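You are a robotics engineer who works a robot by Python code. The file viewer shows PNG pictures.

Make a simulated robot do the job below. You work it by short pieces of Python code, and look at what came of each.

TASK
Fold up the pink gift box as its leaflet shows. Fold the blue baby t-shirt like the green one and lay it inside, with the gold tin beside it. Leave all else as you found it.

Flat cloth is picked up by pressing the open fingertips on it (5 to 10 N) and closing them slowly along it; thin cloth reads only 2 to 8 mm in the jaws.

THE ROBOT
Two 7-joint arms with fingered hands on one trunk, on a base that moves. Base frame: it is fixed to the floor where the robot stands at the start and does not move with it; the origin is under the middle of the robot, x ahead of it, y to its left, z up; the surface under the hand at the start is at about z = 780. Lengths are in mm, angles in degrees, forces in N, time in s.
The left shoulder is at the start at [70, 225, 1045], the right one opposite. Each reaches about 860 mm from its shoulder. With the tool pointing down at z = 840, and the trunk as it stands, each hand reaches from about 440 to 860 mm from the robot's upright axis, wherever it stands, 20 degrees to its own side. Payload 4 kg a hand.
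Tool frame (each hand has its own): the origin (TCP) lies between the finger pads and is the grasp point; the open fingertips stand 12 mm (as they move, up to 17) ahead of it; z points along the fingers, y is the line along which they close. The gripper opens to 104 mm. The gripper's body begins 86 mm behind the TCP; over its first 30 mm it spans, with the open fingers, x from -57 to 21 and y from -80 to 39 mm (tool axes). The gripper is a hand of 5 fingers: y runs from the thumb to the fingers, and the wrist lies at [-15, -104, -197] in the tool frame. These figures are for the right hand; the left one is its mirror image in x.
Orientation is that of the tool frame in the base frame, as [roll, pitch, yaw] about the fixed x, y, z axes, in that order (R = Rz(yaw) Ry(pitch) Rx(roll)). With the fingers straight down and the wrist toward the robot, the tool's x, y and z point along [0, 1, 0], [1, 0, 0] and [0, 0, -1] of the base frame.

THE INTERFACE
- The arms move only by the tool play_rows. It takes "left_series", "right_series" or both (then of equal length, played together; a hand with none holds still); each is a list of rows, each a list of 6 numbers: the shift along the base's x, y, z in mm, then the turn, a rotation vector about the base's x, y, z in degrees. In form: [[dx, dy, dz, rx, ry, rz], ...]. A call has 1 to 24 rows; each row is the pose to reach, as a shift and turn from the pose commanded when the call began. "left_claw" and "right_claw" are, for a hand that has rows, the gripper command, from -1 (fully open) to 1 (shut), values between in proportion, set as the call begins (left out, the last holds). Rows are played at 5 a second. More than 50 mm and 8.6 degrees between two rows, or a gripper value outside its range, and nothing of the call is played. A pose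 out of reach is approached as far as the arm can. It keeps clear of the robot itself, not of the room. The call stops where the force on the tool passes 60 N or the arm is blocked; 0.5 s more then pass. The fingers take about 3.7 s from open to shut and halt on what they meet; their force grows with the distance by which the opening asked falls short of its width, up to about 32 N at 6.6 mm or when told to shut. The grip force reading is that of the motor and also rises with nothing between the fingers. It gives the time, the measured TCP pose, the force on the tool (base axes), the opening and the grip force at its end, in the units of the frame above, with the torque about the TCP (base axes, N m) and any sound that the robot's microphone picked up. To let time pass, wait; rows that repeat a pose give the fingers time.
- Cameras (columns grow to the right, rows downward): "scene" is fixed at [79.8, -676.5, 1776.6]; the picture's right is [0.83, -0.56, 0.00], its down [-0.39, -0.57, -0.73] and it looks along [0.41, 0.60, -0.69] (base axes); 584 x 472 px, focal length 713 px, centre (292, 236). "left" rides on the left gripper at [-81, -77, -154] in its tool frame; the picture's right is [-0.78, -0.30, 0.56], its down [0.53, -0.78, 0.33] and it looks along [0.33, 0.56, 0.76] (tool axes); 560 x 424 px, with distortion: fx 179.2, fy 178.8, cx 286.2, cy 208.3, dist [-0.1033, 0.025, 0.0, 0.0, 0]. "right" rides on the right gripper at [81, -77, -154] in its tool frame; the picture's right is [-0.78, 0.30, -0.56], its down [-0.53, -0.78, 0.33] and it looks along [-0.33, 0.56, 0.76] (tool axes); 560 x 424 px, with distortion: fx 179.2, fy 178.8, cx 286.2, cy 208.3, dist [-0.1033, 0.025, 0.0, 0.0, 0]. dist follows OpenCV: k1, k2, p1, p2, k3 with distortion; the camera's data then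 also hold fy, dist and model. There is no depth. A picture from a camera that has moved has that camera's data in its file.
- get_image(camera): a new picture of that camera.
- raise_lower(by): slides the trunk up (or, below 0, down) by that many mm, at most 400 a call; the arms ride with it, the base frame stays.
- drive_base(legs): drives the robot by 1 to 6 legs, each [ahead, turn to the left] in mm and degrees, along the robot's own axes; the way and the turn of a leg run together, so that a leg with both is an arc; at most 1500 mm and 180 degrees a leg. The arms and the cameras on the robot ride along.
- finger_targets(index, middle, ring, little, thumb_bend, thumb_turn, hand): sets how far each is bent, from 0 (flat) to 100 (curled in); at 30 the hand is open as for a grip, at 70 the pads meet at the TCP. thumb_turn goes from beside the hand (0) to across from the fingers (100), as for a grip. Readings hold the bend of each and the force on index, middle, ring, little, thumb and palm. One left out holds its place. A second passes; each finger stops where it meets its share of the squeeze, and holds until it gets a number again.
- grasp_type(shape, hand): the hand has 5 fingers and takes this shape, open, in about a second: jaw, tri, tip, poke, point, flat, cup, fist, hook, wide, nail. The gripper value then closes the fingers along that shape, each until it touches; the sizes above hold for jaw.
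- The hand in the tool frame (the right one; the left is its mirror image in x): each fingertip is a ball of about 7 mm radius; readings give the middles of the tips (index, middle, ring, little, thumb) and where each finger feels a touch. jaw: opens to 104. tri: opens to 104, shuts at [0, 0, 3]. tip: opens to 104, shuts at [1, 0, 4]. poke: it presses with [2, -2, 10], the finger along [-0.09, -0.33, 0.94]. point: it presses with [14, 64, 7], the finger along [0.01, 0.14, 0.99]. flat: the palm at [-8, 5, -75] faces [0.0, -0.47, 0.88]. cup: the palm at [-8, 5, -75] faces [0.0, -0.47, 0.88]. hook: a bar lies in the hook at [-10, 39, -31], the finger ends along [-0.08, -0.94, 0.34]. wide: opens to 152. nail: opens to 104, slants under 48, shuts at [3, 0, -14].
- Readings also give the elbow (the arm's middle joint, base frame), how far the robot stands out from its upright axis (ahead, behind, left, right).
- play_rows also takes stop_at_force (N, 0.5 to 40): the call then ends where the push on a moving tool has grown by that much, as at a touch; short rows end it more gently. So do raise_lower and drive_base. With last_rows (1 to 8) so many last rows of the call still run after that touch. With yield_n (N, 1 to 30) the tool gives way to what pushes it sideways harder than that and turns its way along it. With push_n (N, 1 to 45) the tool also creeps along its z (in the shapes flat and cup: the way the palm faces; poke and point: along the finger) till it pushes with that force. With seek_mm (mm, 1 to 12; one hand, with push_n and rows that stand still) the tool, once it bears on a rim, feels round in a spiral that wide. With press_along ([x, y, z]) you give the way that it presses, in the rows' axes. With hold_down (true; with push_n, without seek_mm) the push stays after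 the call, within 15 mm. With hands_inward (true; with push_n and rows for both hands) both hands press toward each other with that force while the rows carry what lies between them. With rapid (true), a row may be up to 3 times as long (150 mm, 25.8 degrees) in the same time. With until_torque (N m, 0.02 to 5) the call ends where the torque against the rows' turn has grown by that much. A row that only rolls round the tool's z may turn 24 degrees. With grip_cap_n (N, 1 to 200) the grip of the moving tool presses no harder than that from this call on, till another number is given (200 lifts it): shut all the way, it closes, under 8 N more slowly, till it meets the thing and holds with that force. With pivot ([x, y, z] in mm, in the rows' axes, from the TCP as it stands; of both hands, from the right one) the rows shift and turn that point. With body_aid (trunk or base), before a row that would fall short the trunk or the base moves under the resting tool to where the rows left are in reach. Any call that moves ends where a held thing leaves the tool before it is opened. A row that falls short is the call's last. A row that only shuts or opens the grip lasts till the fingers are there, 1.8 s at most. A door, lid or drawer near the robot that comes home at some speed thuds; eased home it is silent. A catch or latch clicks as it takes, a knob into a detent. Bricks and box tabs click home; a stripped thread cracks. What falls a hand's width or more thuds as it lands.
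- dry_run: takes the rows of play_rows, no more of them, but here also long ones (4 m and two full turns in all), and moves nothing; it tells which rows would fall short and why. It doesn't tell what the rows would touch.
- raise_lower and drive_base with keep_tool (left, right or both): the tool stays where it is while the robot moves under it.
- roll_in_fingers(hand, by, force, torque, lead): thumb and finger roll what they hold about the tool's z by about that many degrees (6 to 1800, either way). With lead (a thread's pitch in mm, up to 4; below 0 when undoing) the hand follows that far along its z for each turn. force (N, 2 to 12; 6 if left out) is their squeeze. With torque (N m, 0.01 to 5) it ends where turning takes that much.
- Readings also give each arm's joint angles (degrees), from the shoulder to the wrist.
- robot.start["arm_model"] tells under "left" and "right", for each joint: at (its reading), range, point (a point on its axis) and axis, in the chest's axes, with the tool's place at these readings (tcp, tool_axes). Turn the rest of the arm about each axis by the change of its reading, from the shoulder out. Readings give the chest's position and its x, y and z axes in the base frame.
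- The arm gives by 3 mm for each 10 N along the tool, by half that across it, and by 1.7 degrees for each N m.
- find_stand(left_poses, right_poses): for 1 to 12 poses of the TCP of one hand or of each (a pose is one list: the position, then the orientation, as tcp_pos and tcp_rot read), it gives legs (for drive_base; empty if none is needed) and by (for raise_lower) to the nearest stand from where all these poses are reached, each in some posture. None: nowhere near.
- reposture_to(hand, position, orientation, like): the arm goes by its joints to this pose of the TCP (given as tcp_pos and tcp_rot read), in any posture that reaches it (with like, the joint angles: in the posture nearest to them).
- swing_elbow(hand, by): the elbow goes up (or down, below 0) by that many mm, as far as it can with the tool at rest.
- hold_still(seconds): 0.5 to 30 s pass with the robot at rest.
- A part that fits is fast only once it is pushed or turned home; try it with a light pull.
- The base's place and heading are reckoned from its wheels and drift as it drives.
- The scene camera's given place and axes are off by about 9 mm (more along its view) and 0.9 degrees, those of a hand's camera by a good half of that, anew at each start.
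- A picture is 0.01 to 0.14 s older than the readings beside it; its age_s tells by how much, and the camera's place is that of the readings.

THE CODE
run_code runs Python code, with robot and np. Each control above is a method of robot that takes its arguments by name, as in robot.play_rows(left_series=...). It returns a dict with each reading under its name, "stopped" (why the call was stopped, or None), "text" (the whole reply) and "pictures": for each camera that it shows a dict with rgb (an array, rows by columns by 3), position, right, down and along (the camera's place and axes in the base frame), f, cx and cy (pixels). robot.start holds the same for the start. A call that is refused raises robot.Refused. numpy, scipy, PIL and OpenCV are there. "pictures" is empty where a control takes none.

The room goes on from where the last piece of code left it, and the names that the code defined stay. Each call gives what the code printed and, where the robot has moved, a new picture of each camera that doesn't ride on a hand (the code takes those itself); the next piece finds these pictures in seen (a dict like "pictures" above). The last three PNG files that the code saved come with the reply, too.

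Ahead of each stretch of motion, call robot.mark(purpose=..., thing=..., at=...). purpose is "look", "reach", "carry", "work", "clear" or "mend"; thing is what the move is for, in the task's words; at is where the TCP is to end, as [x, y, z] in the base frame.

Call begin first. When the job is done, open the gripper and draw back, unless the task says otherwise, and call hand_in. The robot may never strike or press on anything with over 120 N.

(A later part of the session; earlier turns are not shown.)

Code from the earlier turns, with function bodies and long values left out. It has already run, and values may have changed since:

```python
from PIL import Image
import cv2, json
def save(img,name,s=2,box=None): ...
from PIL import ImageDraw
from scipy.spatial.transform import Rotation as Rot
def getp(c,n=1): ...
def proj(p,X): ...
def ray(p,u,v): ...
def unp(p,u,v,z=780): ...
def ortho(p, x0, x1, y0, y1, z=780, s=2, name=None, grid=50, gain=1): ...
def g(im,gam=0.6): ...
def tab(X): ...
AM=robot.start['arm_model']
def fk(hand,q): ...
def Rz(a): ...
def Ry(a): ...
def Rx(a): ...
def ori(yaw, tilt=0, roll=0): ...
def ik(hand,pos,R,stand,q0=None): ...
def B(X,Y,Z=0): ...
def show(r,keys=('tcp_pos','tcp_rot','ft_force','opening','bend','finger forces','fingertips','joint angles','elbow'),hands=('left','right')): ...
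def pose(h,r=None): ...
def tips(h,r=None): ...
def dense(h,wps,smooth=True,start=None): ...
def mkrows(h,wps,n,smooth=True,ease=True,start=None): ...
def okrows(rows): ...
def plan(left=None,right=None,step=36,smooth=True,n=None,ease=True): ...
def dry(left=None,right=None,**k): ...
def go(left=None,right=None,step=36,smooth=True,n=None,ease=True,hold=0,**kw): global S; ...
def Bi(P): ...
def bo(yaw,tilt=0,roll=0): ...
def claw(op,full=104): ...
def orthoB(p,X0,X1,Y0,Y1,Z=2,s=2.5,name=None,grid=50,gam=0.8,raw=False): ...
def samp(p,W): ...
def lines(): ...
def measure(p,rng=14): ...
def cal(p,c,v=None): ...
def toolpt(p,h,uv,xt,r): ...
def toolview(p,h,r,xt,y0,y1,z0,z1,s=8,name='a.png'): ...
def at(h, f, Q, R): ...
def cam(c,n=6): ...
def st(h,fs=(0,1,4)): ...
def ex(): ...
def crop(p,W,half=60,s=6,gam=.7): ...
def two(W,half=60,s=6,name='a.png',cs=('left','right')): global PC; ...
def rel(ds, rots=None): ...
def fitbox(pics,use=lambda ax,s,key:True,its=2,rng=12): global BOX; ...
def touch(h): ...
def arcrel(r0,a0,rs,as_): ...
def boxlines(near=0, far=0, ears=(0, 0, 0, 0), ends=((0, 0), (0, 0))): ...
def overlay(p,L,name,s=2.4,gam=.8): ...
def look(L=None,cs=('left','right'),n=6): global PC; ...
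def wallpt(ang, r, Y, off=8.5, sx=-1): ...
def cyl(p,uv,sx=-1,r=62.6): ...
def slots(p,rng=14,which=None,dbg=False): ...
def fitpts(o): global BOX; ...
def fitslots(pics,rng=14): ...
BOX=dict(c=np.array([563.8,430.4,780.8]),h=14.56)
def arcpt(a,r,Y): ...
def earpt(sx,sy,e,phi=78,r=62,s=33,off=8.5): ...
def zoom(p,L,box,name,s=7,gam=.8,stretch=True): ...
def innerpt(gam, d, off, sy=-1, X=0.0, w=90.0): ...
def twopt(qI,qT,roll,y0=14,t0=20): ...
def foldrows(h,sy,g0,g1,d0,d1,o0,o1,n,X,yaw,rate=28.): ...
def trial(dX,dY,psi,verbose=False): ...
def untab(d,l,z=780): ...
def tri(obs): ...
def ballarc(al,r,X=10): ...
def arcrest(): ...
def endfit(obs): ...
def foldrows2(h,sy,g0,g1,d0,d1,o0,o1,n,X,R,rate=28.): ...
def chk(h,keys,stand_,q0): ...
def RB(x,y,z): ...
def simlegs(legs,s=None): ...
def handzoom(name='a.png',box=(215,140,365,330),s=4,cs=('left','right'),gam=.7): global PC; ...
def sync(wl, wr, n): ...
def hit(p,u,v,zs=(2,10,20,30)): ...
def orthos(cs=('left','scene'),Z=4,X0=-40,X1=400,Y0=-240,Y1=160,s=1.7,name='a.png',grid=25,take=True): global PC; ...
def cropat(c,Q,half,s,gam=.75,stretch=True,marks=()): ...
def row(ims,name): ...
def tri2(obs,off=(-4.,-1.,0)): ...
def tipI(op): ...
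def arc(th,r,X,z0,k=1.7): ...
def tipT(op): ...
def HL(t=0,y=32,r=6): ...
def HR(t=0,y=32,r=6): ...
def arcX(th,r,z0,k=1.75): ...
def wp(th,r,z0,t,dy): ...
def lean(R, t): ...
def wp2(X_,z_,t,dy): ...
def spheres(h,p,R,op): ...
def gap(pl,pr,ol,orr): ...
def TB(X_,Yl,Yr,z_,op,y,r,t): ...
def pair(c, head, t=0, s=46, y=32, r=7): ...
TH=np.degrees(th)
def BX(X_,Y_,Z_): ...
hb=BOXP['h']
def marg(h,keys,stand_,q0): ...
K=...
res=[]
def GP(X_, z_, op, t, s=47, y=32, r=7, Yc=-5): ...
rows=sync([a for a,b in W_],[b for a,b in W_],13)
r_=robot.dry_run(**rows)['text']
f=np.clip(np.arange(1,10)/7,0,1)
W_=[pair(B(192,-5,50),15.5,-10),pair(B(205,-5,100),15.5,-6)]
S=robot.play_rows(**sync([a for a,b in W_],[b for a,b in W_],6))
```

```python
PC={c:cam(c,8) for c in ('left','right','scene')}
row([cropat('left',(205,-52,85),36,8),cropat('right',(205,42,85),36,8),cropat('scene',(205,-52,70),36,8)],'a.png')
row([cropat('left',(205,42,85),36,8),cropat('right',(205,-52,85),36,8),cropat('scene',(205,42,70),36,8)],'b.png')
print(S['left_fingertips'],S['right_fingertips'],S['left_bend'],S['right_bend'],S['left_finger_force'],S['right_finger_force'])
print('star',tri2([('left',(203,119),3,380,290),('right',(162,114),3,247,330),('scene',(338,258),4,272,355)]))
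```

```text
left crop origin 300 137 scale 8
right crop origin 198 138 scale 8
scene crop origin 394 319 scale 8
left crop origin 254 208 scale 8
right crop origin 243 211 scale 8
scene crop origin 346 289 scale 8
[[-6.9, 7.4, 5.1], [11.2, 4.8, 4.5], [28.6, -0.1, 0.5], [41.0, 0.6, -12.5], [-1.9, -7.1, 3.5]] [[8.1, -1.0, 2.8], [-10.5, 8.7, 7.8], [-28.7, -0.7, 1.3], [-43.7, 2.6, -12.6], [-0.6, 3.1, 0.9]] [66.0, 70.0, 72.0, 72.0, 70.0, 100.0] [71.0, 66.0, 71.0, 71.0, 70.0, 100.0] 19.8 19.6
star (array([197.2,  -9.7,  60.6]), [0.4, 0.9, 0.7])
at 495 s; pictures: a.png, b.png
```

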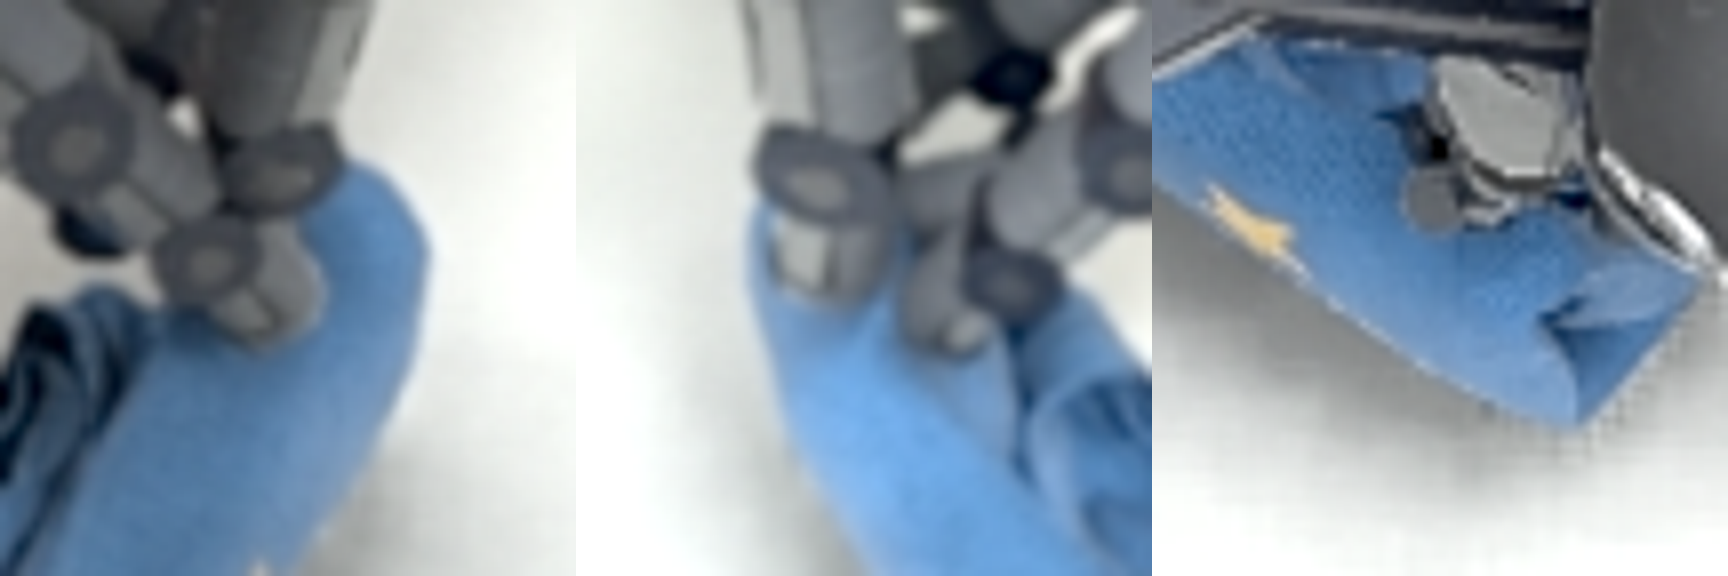

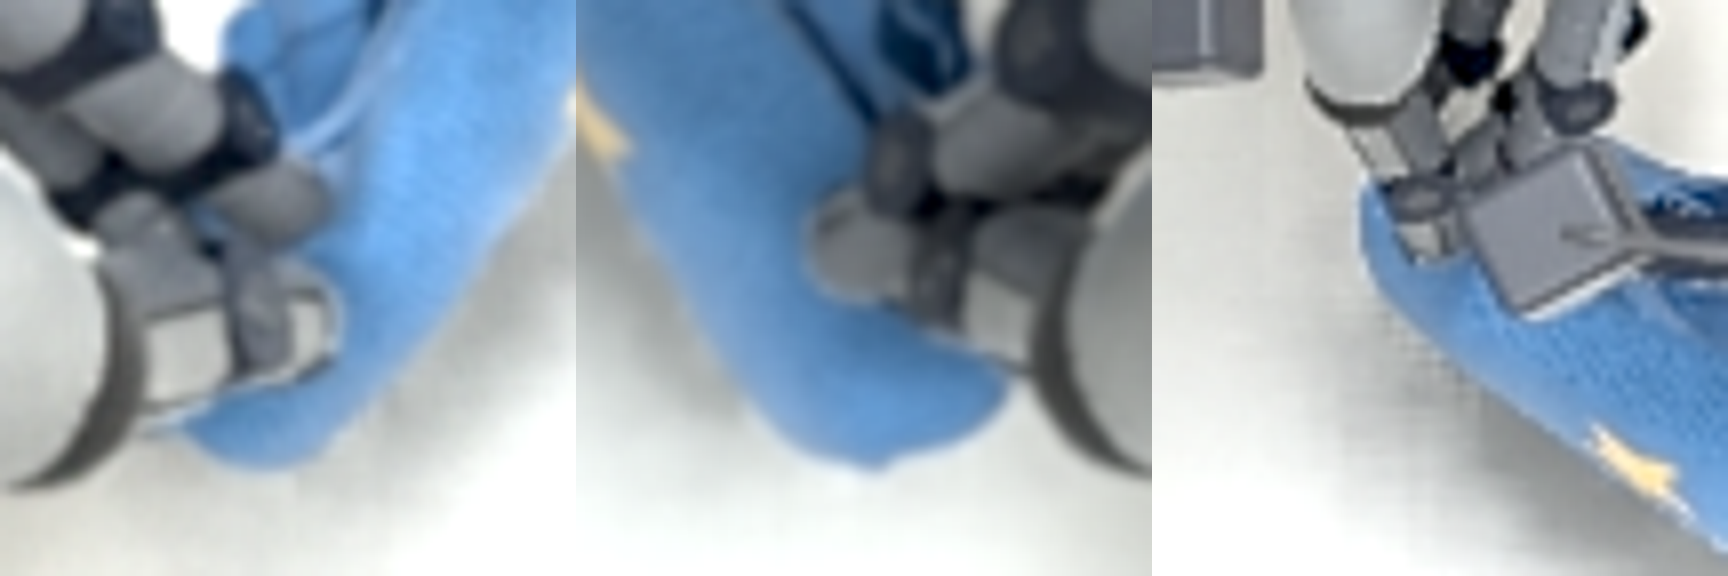

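```python
print('right corner',tri2([('right',(243,211),8,300,465),('scene',(394,319),8,425,425)]),tri2([('left',(300,137),8,430,250),('scene',(394,319),8,425,425)]))
print('left corner',tri2([('left',(254,208),8,260,470),('scene',(346,289),8,212,250)]),tri2([('right',(198,138),8,175,260),('scene',(346,289),8,212,250)]))
ims=[]
for Z_ in (60,75,90):
    ims+= [orthoB(PC[c],160,290,-110,100,Z=Z_,s=2.8,grid=25) for c in ('left','right','scene')]
o=Image.new('RGB',(ims[0].width*3,ims[0].height*3))
for k,i in enumerate(ims): o.paste(i,((k%3)*i.width,(k//3)*i.height))
o.save('a.png')
for c in PC: print(c,Bi(PC[c]['position']).round())
```

```text
right corner (array([221.3, -80.1,  30.3]), [2.8, 2.8]) (array([208.6, -84.5,  47.6]), [2.6, 2.6])
left corner (array([219. ,  71.5,  44.5]), [0.0, 0.0]) (array([204.9,  63.1,  64. ]), [0.1, 0.1])
left [ 93.  29. 245.]
right [ 96. -39. 243.]
scene [-471. -339.  993.]
at 495 s; pictures: a.png
```

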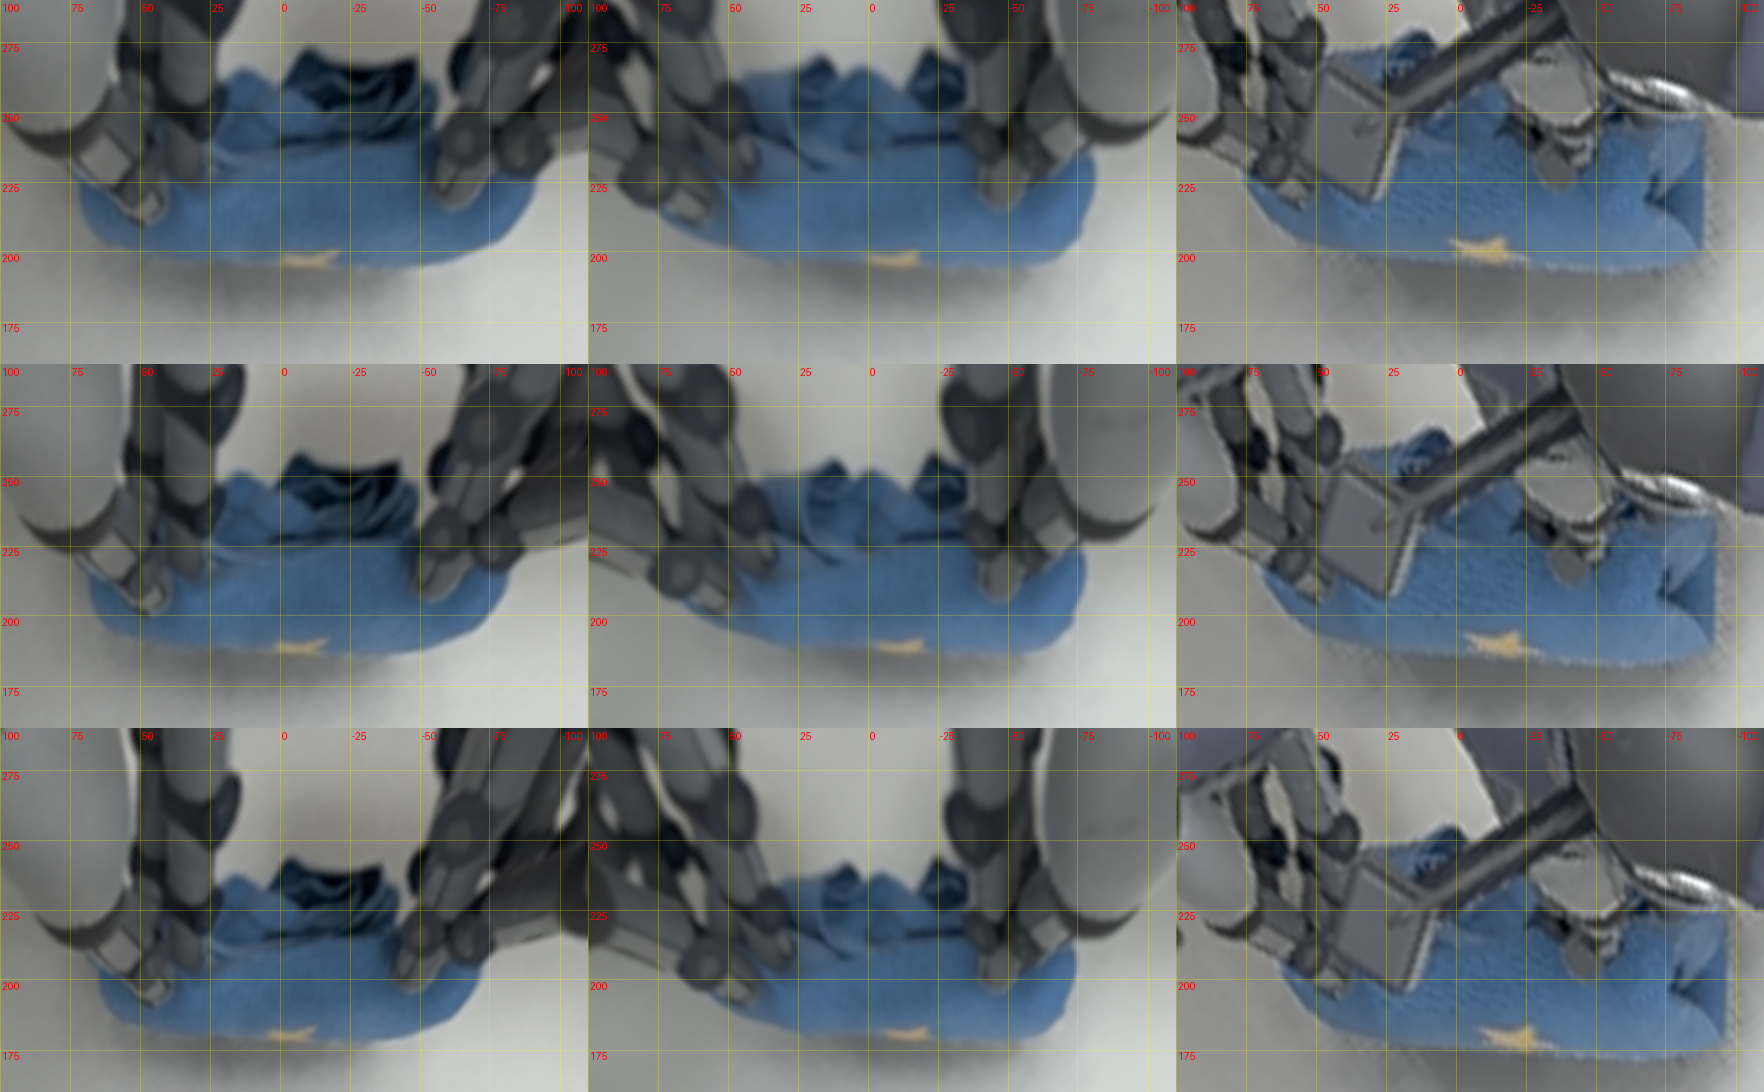

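```python
robot.mark(purpose='mend',thing='blue baby t-shirt',at=B(212,-55,57).round().tolist())
Rr_=pair(B(0,0,0),15.5,-6)[1][1]
S=robot.play_rows(right_series=rel([[1,0,0],[2,-1,0],[3,-2,0],[4,-3,0],[5,-4,-1],[6,-5,-3],[6,-5,-6],[6,-5,-10]]),right_claw=claw(48))
st('right');ex()
PC={c:cam(c,4) for c in ('left','right','scene')}
row([cropat('left',(212,-40,70),60,5,stretch=False),cropat('right',(212,-40,70),60,5,stretch=False),cropat('scene',(220,-30,60),50,6,stretch=False)],'b.png')
print(gap(pose('left'),(B(212,-57,57),Rr_),0,48))
```

```text
right tcpB [212.5 -57.3  88.6] tipsB [[235.5, -36.0, 87.8], [245.3, -49.4, 86.9], [185.4, -74.8, 82.7]] F_B [ 0.2 -0.7  0.3] ff [0.0, 0.1, 0.0, 0.1, 0.0, 0.0] open 47.0
  t 496.6 stopped: None | 
left crop origin 270 127 scale 5
right crop origin 208 175 scale 5
scene crop origin 373 296 scale 6
(37, (np.int64(0), np.int64(0)))
at 497 s; pictures: scene, b.png
```

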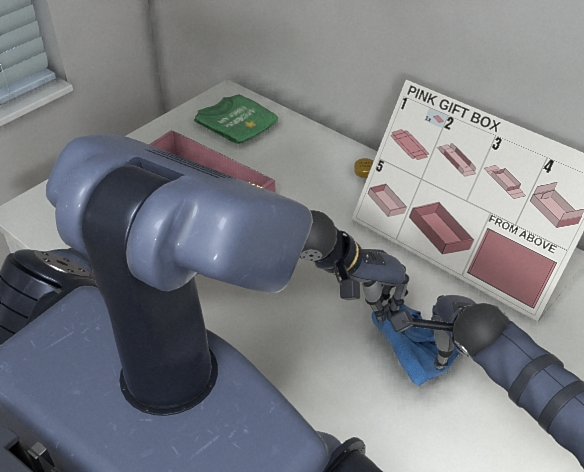

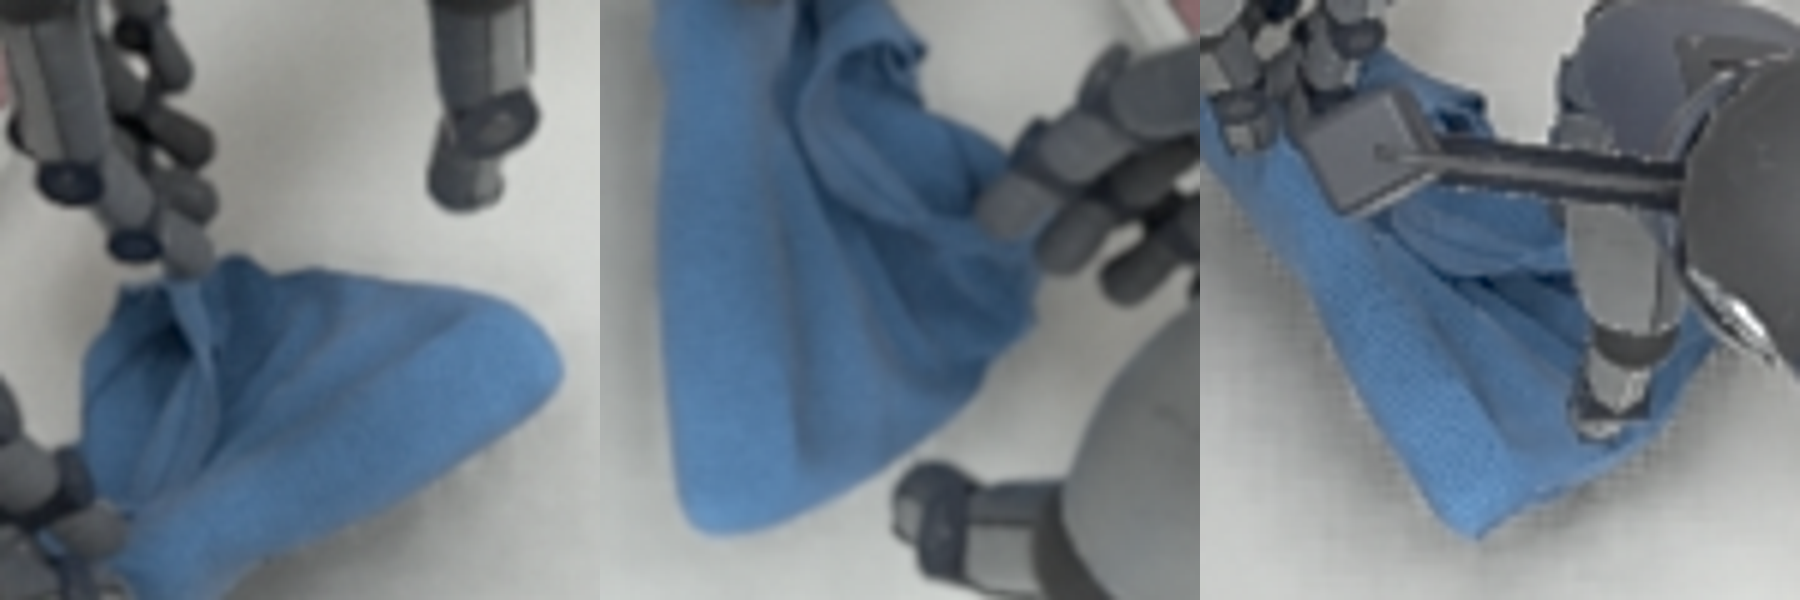

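```python
print('corner',tri2([('left',(270,127),5,555,385),('right',(208,175),5,115,525),('scene',(373,296),6,275,535)]))
ims=[]
for Z_ in (15,35,55):
    ims+= [orthoB(PC[c],140,330,-110,100,Z=Z_,s=2.4,grid=25) for c in ('left','right','scene')]
o=Image.new('RGB',(ims[0].width*3,ims[0].height*3))
for k,i in enumerate(ims): o.paste(i,((k%3)*i.width,(k//3)*i.height))
o.save('a.png')
for c in PC: print(c,Bi(PC[c]['position']).round())
```

```text
corner (array([164.7, -58.3,  30.5]), [2.3, 0.8, 1.5])
left [ 93.  29. 245.]
right [102. -44. 233.]
scene [-471. -339.  993.]
at 497 s; pictures: a.png
```

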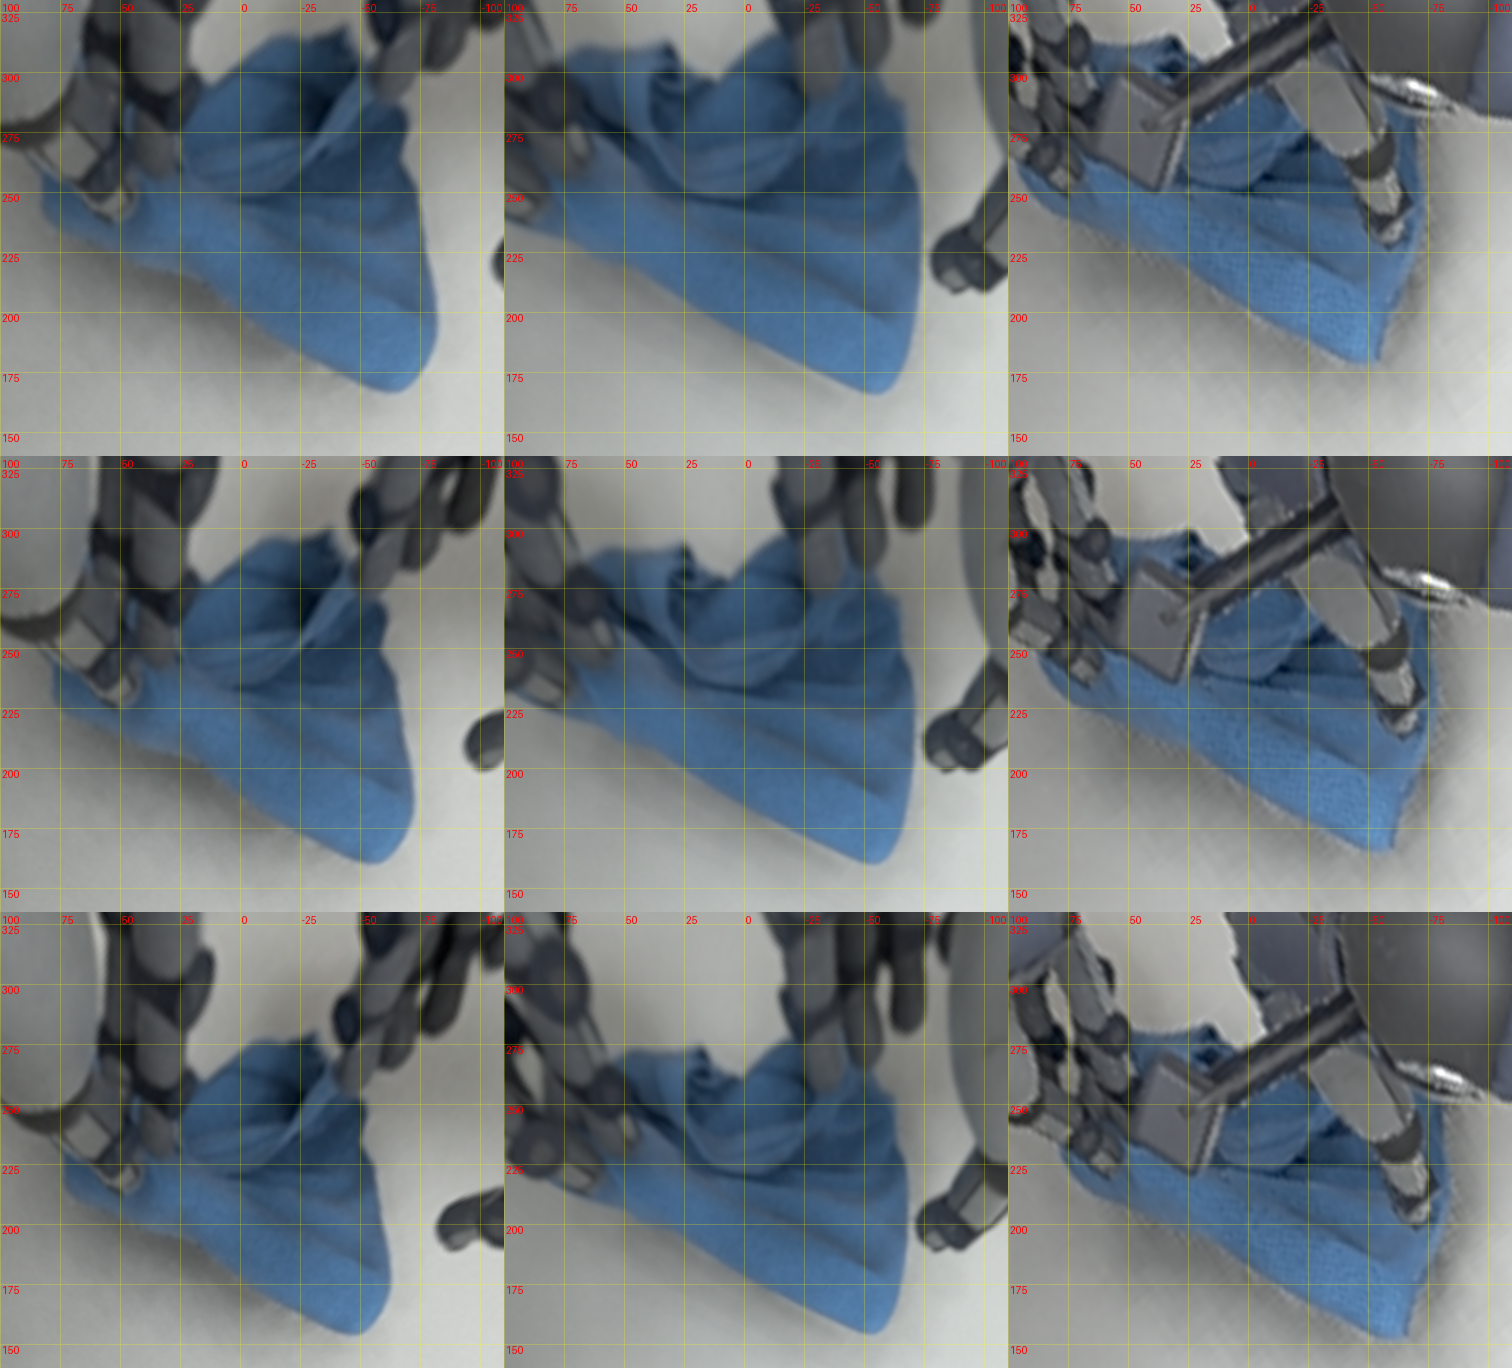

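```python
Rg=lean(HR(0,14,20),-34)
print((Rz(BOX['h']).T@Rg).round(2))
Tg=B(199,-43,38)
wr=[(B(190,-62,88),lean(HR(0,24,13),-20)),(Tg-42*Rg[:,2],Rg),(Tg-20*Rg[:,2],Rg),(Tg,Rg)]
for p,R in wr: print(gap(pose('left'),(p,R),0,50),Bi(spheres('right',p,R,50)[0][[2,11,12,6,8,9]]).round().tolist())
rows=sync(None,wr,11); r_=robot.dry_run(**rows)['text']; print(r_[:200])
```

```text
[[-0.38  0.8   0.46]
 [ 0.91  0.24  0.33]
 [ 0.16  0.54 -0.83]]
(45, (np.int64(4), np.int64(4))) [[216.0, -43.0, 96.0], [230.0, -74.0, 96.0], [235.0, -89.0, 109.0], [163.0, -75.0, 75.0], [126.0, -95.0, 133.0], [59.0, -158.0, 241.0]]
(54, (np.int64(3), np.int64(3))) [[205.0, -43.0, 89.0], [217.0, -75.0, 86.0], [217.0, -92.0, 96.0], [155.0, -64.0, 53.0], [105.0, -89.0, 97.0], [12.0, -161.0, 176.0]]
(49, (np.int64(3), np.int64(3))) [[215.0, -35.0, 71.0], [227.0, -67.0, 68.0], [228.0, -85.0, 78.0], [165.0, -57.0, 34.0], [115.0, -82.0, 79.0], [22.0, -154.0, 158.0]]
(47, (np.int64(3), np.int64(4))) [[224.0, -29.0, 54.0], [236.0, -61.0, 51.0], [237.0, -79.0, 62.0], [174.0, -50.0, 18.0], [125.0, -75.0, 63.0], [31.0, -147.0, 142.0]]
every row is in reach
right fingertips at the last pose, as now bent (base frame): [[668.0, -189.0, 832.0], [679.0, -202.0, 830.0], [687.0, -216.0, 831.0], [693.0, -233.0, 839.0], [626.0, -223.0, 798.
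at 497 s; pictures: scene
```

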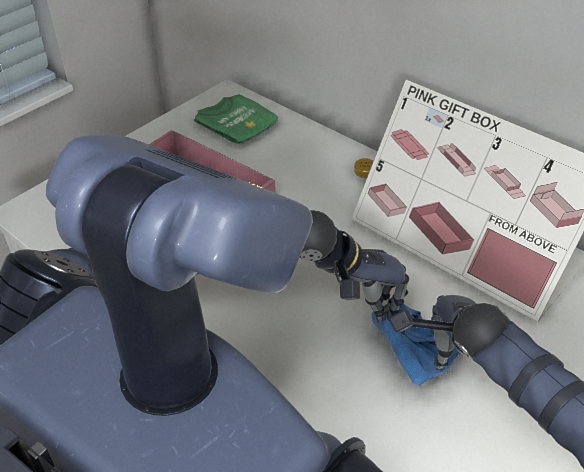

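```python
Rg=lean(HR(0,12,18),-46)
wr=[at('right',tipT(50),(160,-68,74),lean(HR(0,22,13),-24)),at('right',tipT(50),(142,-54,46),lean(HR(0,14,17),-42)),at('right',tipT(50),(146,-46,17),Rg),at('right',tipT(50),(163,-43,13),Rg),at('right',tipT(50),(180,-42,14),Rg)]
for p,R in wr: print(gap(pose('left'),(p,R),0,50),Bi(p).round(),Bi(spheres('right',p,R,50)[0][[2,11,7,8,9]]).round().tolist())
rows=sync(None,wr,14); r_=robot.dry_run(**rows)['text']; print(r_[:40])
if r_.startswith('every'):
    S=robot.play_rows(**rows,right_claw=claw(50))
    st('right');ex();print(S['right_elbow'])
    PC={c:cam(c,4) for c in ('left','right','scene')}
    row([cropat('left',(195,-35,40),60,5,stretch=False),cropat('right',(195,-35,40),60,5,stretch=False),cropat('scene',(205,-30,45),50,6,stretch=False)],'b.png')
```

```text
(42, (np.int64(4), np.int64(3))) [187. -56.  89.] [[213.0, -38.0, 99.0], [226.0, -70.0, 100.0], [144.0, -77.0, 93.0], [119.0, -88.0, 129.0], [42.0, -150.0, 231.0]]
(52, (np.int64(3), np.int64(3))) [164. -47.  69.] [[187.0, -33.0, 88.0], [198.0, -65.0, 89.0], [120.0, -63.0, 58.0], [85.0, -76.0, 83.0], [-21.0, -142.0, 150.0]]
(50, (np.int64(2), np.int64(3))) [166. -40.  42.] [[188.0, -27.0, 63.0], [198.0, -59.0, 63.0], [123.0, -56.0, 27.0], [87.0, -68.0, 50.0], [-25.0, -135.0, 107.0]]
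(44, (np.int64(2), np.int64(3))) [183. -37.  38.] [[205.0, -24.0, 59.0], [215.0, -56.0, 59.0], [140.0, -53.0, 23.0], [104.0, -65.0, 46.0], [-8.0, -132.0, 103.0]]
(42, (np.int64(3), np.int64(4))) [200. -36.  39.] [[222.0, -23.0, 60.0], [232.0, -55.0, 60.0], [157.0, -52.0, 24.0], [121.0, -64.0, 47.0], [9.0, -131.0, 104.0]]
every row is in reach
right fingertips a
Traceback (most recent call last):
  File "code184", line 7, in <module>
    S=robot.play_rows(**rows,right_claw=claw(50))
Refused: row 5 steps farther than a row can; nothing moved
at 497 s; pictures: scene
```

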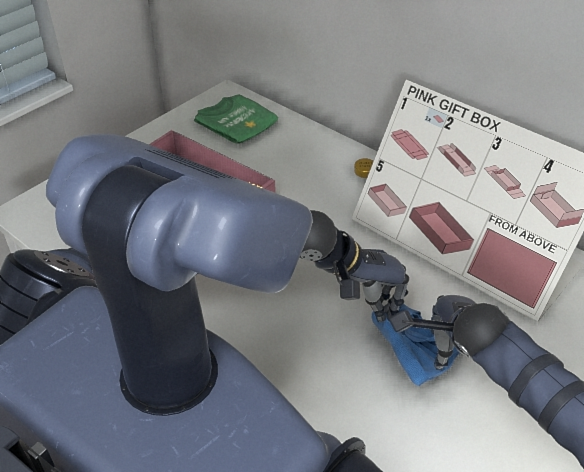

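```python
rows=sync(None,wr,18)
S=robot.play_rows(**rows,right_claw=claw(50))
st('right');ex();print(S['right_elbow'])
PC={c:cam(c,4) for c in ('left','right','scene')}
row([cropat('left',(195,-35,40),60,5,stretch=False),cropat('right',(195,-35,40),60,5,stretch=False),cropat('scene',(205,-30,45),50,6,stretch=False)],'b.png')
```

```text
right tcpB [199.7 -36.3  39. ] tipsB [[222.0, -22.8, 58.5], [227.6, -39.0, 57.7], [179.3, -42.5, 14.0]] F_B [-3.8  0.3 -0.2] ff [0.0, 0.0, 0.0, 0.0, 0.0, 0.0] open 49.8
  t 500.8 stopped: None | 
[470.0, -648.0, 951.0]
left crop origin 286 146 scale 5
right crop origin 225 183 scale 5
scene crop origin 367 307 scale 6
at 501 s; pictures: scene, b.png
```

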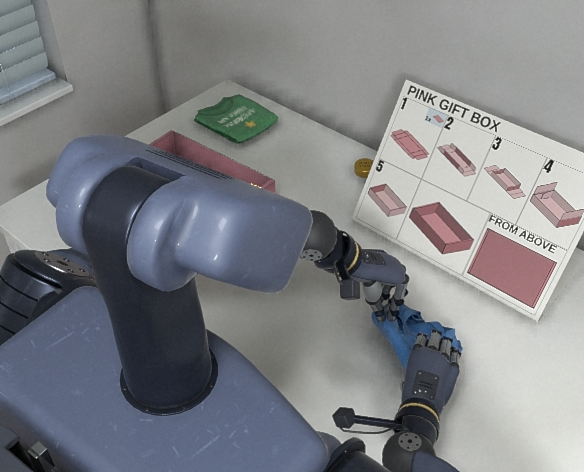

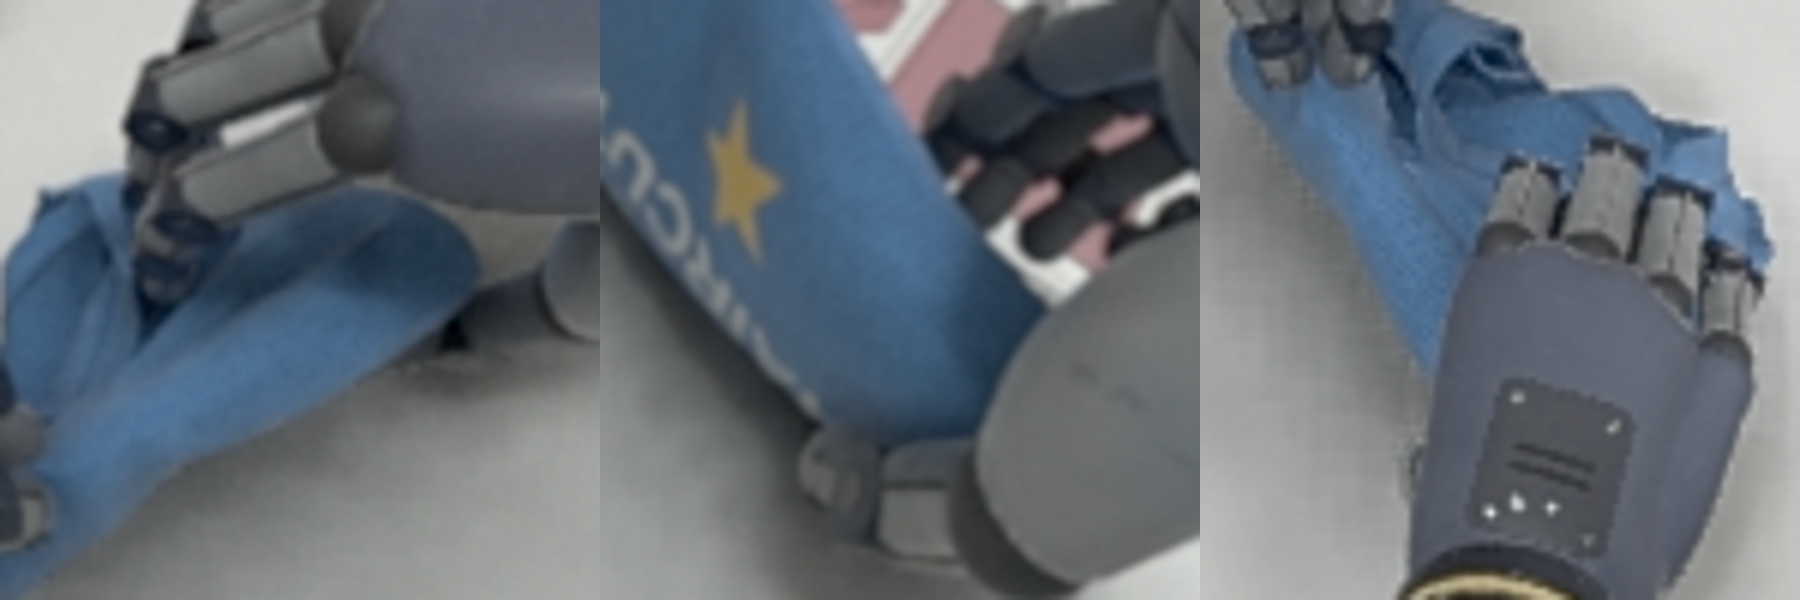

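```python
S=robot.play_rows(right_series=rel([[-.5*k,-.4*k,.3*k] for k in range(1,11)]+[[-5,-4,3]]),right_claw=1,grip_cap_n=20)
st('right');ex()
PC={c:cam(c,4) for c in ('left','right')}
i1=[cropat('left',(195,-35,40),60,5,stretch=False),cropat('right',(195,-35,40),60,5,stretch=False)]
robot.mark(purpose='carry',thing='blue baby t-shirt',at=BX(55,-40,45).round().tolist())
def PP(X_,Yc,z_,t,dz=-17,s=47,head=None):
    (pl,Rl),(pr,Rr)=pair(B(X_,Yc,z_),BOX['h'] if head is None else head,t,s); return (pl,Rl),(pr+[0,0,dz],Rr)
a1=PP(208,-4,108,-8); a2=PP(214,-4,150,-8); a3=PP(222,-4,205,-6)
wl=[a1[0],a2[0],a3[0]]; wr=[(B(202,-47,78),lean(HR(0,21,13),-30)),(a2[1][0],lean(HR(0,28,9),-15)),a3[1]]
print([gap(a,b,0,0)[0] for a,b in zip(wl,wr)])
S=robot.play_rows(**sync(wl,wr,13))
st('left');st('right');ex()
PC={c:cam(c,6) for c in ('left','right','scene')}
row(i1,'a.png')
row([cropat('left',(225,0,140),100,3,stretch=False),cropat('right',(225,-10,140),100,3,stretch=False),cropat('scene',(230,0,130),75,4,stretch=False)],'b.png')
```

```text
right tcpB [194.9 -39.6  41.1] tipsB [[199.5, -31.3, 41.1], [205.4, -47.7, 39.5], [188.0, -40.6, 28.7]] F_B [-2.2  1.  -1.5] ff [0.0, 0.0, 0.1, 0.0, 0.0, 0.1] open 0.0
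  t 505.0 stopped: None | 
left crop origin 286 146 scale 5
right crop origin 222 182 scale 5
[45, 27, 24]
left tcpB [222.2  42.8 205.9] tipsB [[225.0, 32.5, 202.0], [232.5, 49.2, 201.1], [215.4, 44.6, 201.9]] F_B [-1.1 -0.9 -2.6] ff [0.0, 0.0, 0.1, 0.0, 0.0, 0.0] open 0.0
right tcpB [222.1 -50.7 189. ] tipsB [[222.7, -42.9, 184.4], [230.9, -58.9, 184.3], [210.4, -56.9, 183.8]] F_B [ 0.9  0.2 -0.5] ff [0.0, 0.0, 0.0, 0.0, 0.0, 0.1] open 0.0
  t 509.1 stopped: None | 
left crop origin 226 127 scale 3
right crop origin 149 125 scale 3
scene crop origin 340 230 scale 4
at 510 s; pictures: scene, a.png, b.png
```

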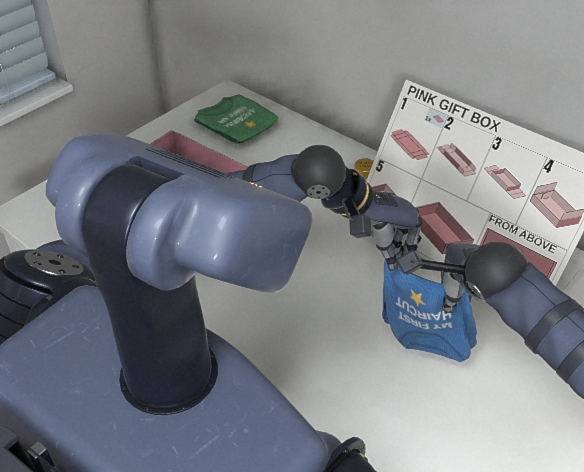

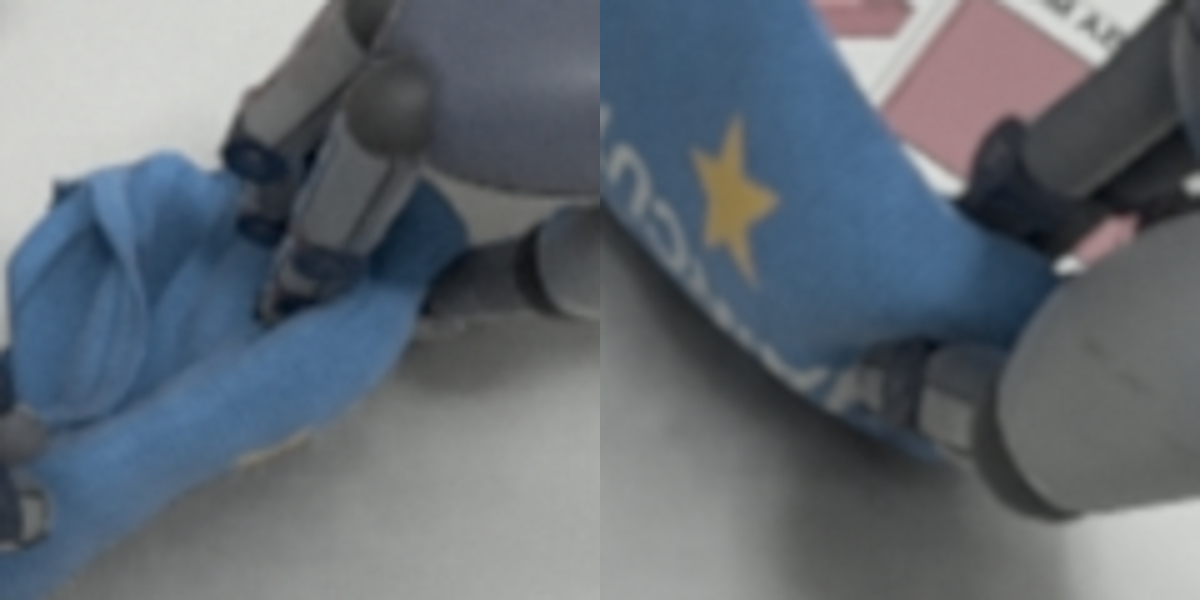

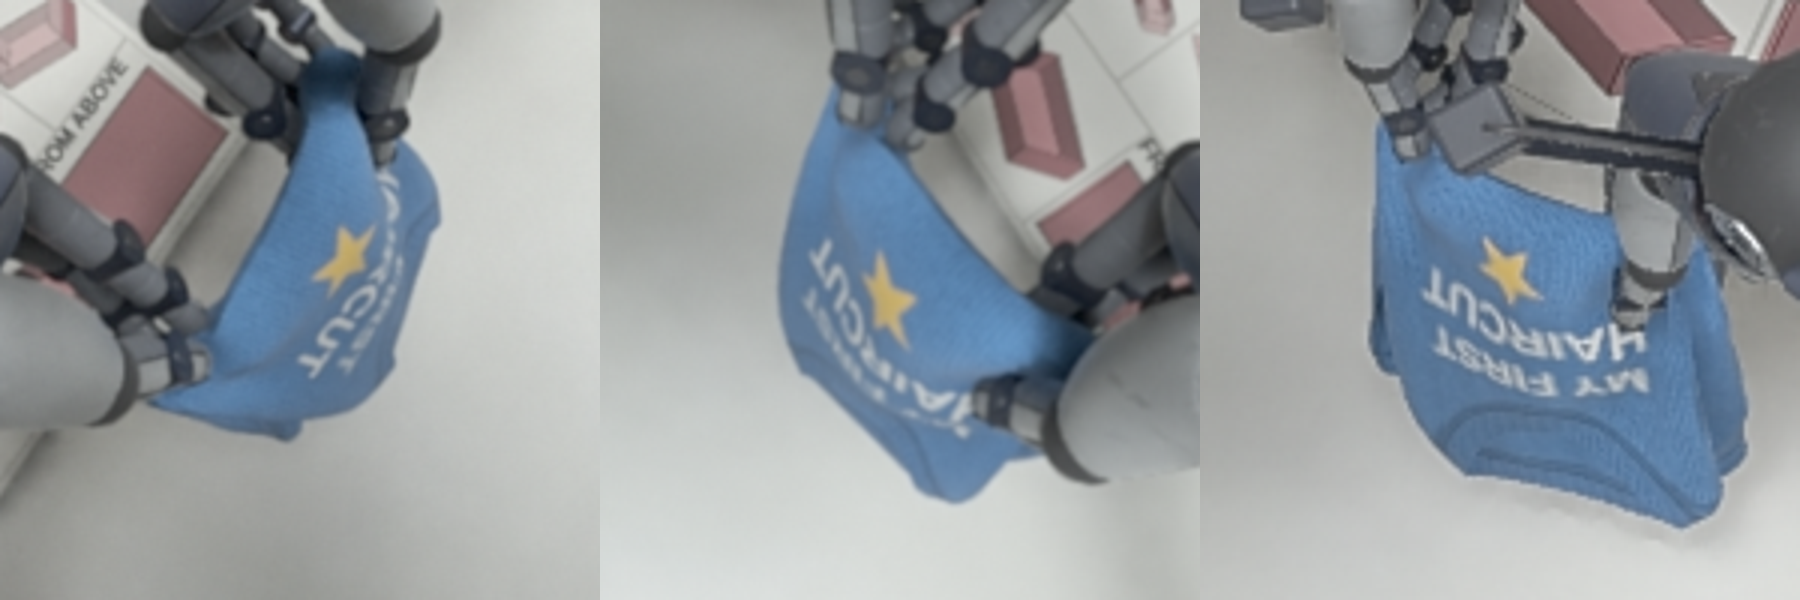

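```python
lo_,ro_,so_=(226,127),(149,125),(340,230)
print('star',tri2([('left',lo_,3,346,261),('right',ro_,3,289,297),('scene',so_,4,310,270)]))
print('T haircut',tri2([('left',lo_,3,312,366),('right',ro_,3,221,252),('scene',so_,4,232,285)]))
print('collar L',tri2([('right',ro_,3,200,373),('scene',so_,4,268,474)]))
print('collar R',tri2([('right',ro_,3,355,500),('scene',so_,4,487,526),('left',lo_,3,395,365)]))
def front(c,X_,Y0=-120,Y1=120,Z0=-10,Z1=250,s=2.4):
    p=PC[c]; yy,zz=np.meshgrid(np.arange(Y1,Y0,-1/s),np.arange(Z1,Z0,-1/s))
    Pw=BOX['c']+np.stack([np.full_like(yy,X_),yy,zz],-1)@Rz(BOX['h']).T
    uv=np.array(proj(p,Pw.reshape(-1,3))).reshape(*yy.shape,2).astype(np.float32)
    im=Image.fromarray(np.clip(g(cv2.remap(np.asarray(p['rgb'],np.float32),uv[...,0],uv[...,1],cv2.INTER_CUBIC).clip(0,255),.8),0,255).astype(np.uint8)); dr=ImageDraw.Draw(im)
    for y in range(-100,101,25): dr.line([((Y1-y)*s,0),((Y1-y)*s,im.height)],fill=(200,200,0)); dr.text(((Y1-y)*s+2,2),str(y),fill=(255,0,0))
    for z in range(0,250,25): dr.line([(0,(Z1-z)*s),(im.width,(Z1-z)*s)],fill=(200,200,0)); dr.text((2,(Z1-z)*s+2),str(z),fill=(255,0,0))
    return im
row([front('scene',205),cropat('scene',(225,0,120),62,5)],'a.png')
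```

```text
star (array([196.6, -14. , 183.4]), [1.3, 1.2, 1.4])
T haircut (array([204.9,  21.7, 142.3]), [0.9, 0.8, 0.9])
collar L (array([209. ,  -4.7,  39.2]), [1.6, 1.6])
collar R (array([225.8, -68.2,  51.1]), [38.3, 26.7, 64.1])
scene crop origin 351 249 scale 5
at 510 s; pictures: a.png
```

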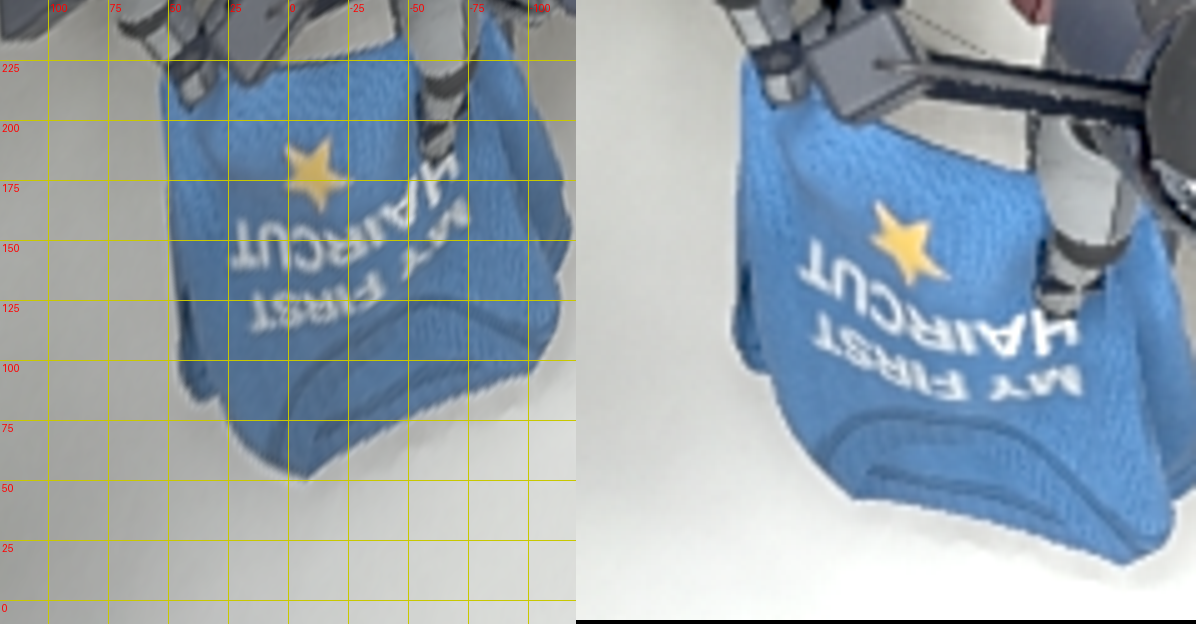

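```python
def LP(X_,Yc,zl,t,dx,dz,head=None):
    # left TCP at box X_, zl; right one dx nearer and dz lower
    hd=hb if head is None else head
    (pl,Rl),(pr,Rr)=pair(BX(X_,Yc,zl),hd,t,43.5); return (pl,Rl),(pr-Rz(hd)@[dx,0,0]-[0,0,dz],Rr)
K=[LP(-150,-38,235,-4,0,47),LP(-110,-38,175,0,15,44),LP(-20,-38,115,5,38,28),LP(55,-38,50,-5,42,20)]
TIN=np.array([935.,285,792])
def TR_(yaw,t): 
    R=ori(TH+yaw); return Rot.from_rotvec(np.radians(t)*R[:,1]*1).as_matrix()@R
Rt=TR_(-90,38); print((Rz(TH).T@Rt).round(2))
KT=[(TIN+[0,0,60]-30*Rt[:,2],Rt),(TIN,Rt)]
KP=[(BX(0,88,130),ori(hb-45)),(BX(0,88,14),ori(hb-45))]
res=[]
for d_ in (135,):
  for l_ in (-20,20,60,100,140):
    for h_ in (-35,-25,-15,-5,10,25):
        p_=untab(d_,l_)
        ms=[max(marg(h,[k[i] for k in K],(p_[0],p_[1],TH+h_,zc),S[h+'_joint angles']) for zc in (1200,)) for i,h in enumerate(('left','right'))]
        mt=max(marg('left',KT,(p_[0],p_[1],TH+h_,zc),S['left_joint angles']) for zc in (1020,1100))
        res.append((l_,h_,np.round(ms).tolist(),round(mt)))
for r_ in res: print(r_)
```

```text
[[ 0.79  0.    0.62]
 [ 0.   -1.    0.  ]
 [ 0.62 -0.   -0.79]]
(-20, -35, [-60.0, -102.0], 43)
(-20, -25, [-25.0, -59.0], 29)
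(-20, -15, [-18.0, -14.0], 13)
(-20, -5, [-10.0, 12.0], -3)
(-20, 10, [7.0, 25.0], -46)
(-20, 25, [18.0, 15.0], -102)
(20, -35, [-59.0, -76.0], 43)
(20, -25, [-40.0, -32.0], 28)
(20, -15, [-37.0, 6.0], 11)
(20, -5, [-25.0, 19.0], -3)
(20, 10, [4.0, 19.0], -50)
(20, 25, [16.0, 7.0], -110)
(60, -35, [-67.0, -52.0], 42)
(60, -25, [-60.0, -7.0], 26)
(60, -15, [-53.0, 13.0], 8)
(60, -5, [-37.0, 23.0], -8)
(60, 10, [-2.0, 12.0], -58)
(60, 25, [14.0, -6.0], -122)
(100, -35, [-79.0, -28.0], 39)
(100, -25, [-77.0, 7.0], 23)
(100, -15, [-65.0, 20.0], 4)
(100, -5, [-44.0, 17.0], -15)
(100, 10, [-5.0, 6.0], -67)
(100, 25, [13.0, -29.0], -136)
(140, -35, [-96.0, -7.0], 35)
(140, -25, [-88.0, 13.0], 18)
(140, -15, [-70.0, 20.0], -1)
(140, -5, [-46.0, 12.0], -24)
(140, 10, [-5.0, -6.0], -78)
(140, 25, [13.0, -50.0], -152)
at 510 s; pictures: none, as the robot has not moved
```

```python
from scipy.optimize import least_squares as lsq
tg=untab(126,-10); hT=TH+22
def legs_(v): return [[40,v[0]],[v[1],0],[90,v[2]]]
def fe(v):
    P_=simlegs(legs_(v))[-1]; return [P_[0]-tg[0],P_[1]-tg[1],P_[2]-hT]
v=lsq(fe,[80,240,-60]).x; LG=np.round(legs_(v),1).tolist(); P_=simlegs(LG)
print(LG,'max d',max(tab(np.array([x,y,0]))[0] for x,y,h in P_))
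hd=18.3-9
(pl,Rl),(pr,Rr)=pair(RB(470,25,780+250),hd,-5,43.5); pr=pr-[0,0,47]
print(gap((pl,Rl),(pr,Rr),0,0))
rows=sync([(pl,Rl)],[(pr,Rr)],6); r_=robot.dry_run(**rows)['text']; print(r_[:40])
S=robot.play_rows(**rows); ex()
PC={c:cam(c,4) for c in ('left','right','scene')}
q=Bi((pl+pr)/2)-[0,0,60]
row([cropat('left',q,100,3,stretch=False),cropat('right',q,100,3,stretch=False),cropat('scene',q,75,4,stretch=False)],'b.png')
```

```text
[[40.0, 86.4], [251.7, 0.0], [90.0, -68.5]] max d 126.0
(29, (np.int64(4), np.int64(5)))
every row is in reach
left fingertips at
  t 512.2 stopped: None | 
left crop origin 231 132 scale 3
right crop origin 149 120 scale 3
scene crop origin 301 240 scale 4
at 513 s; pictures: scene, b.png
```

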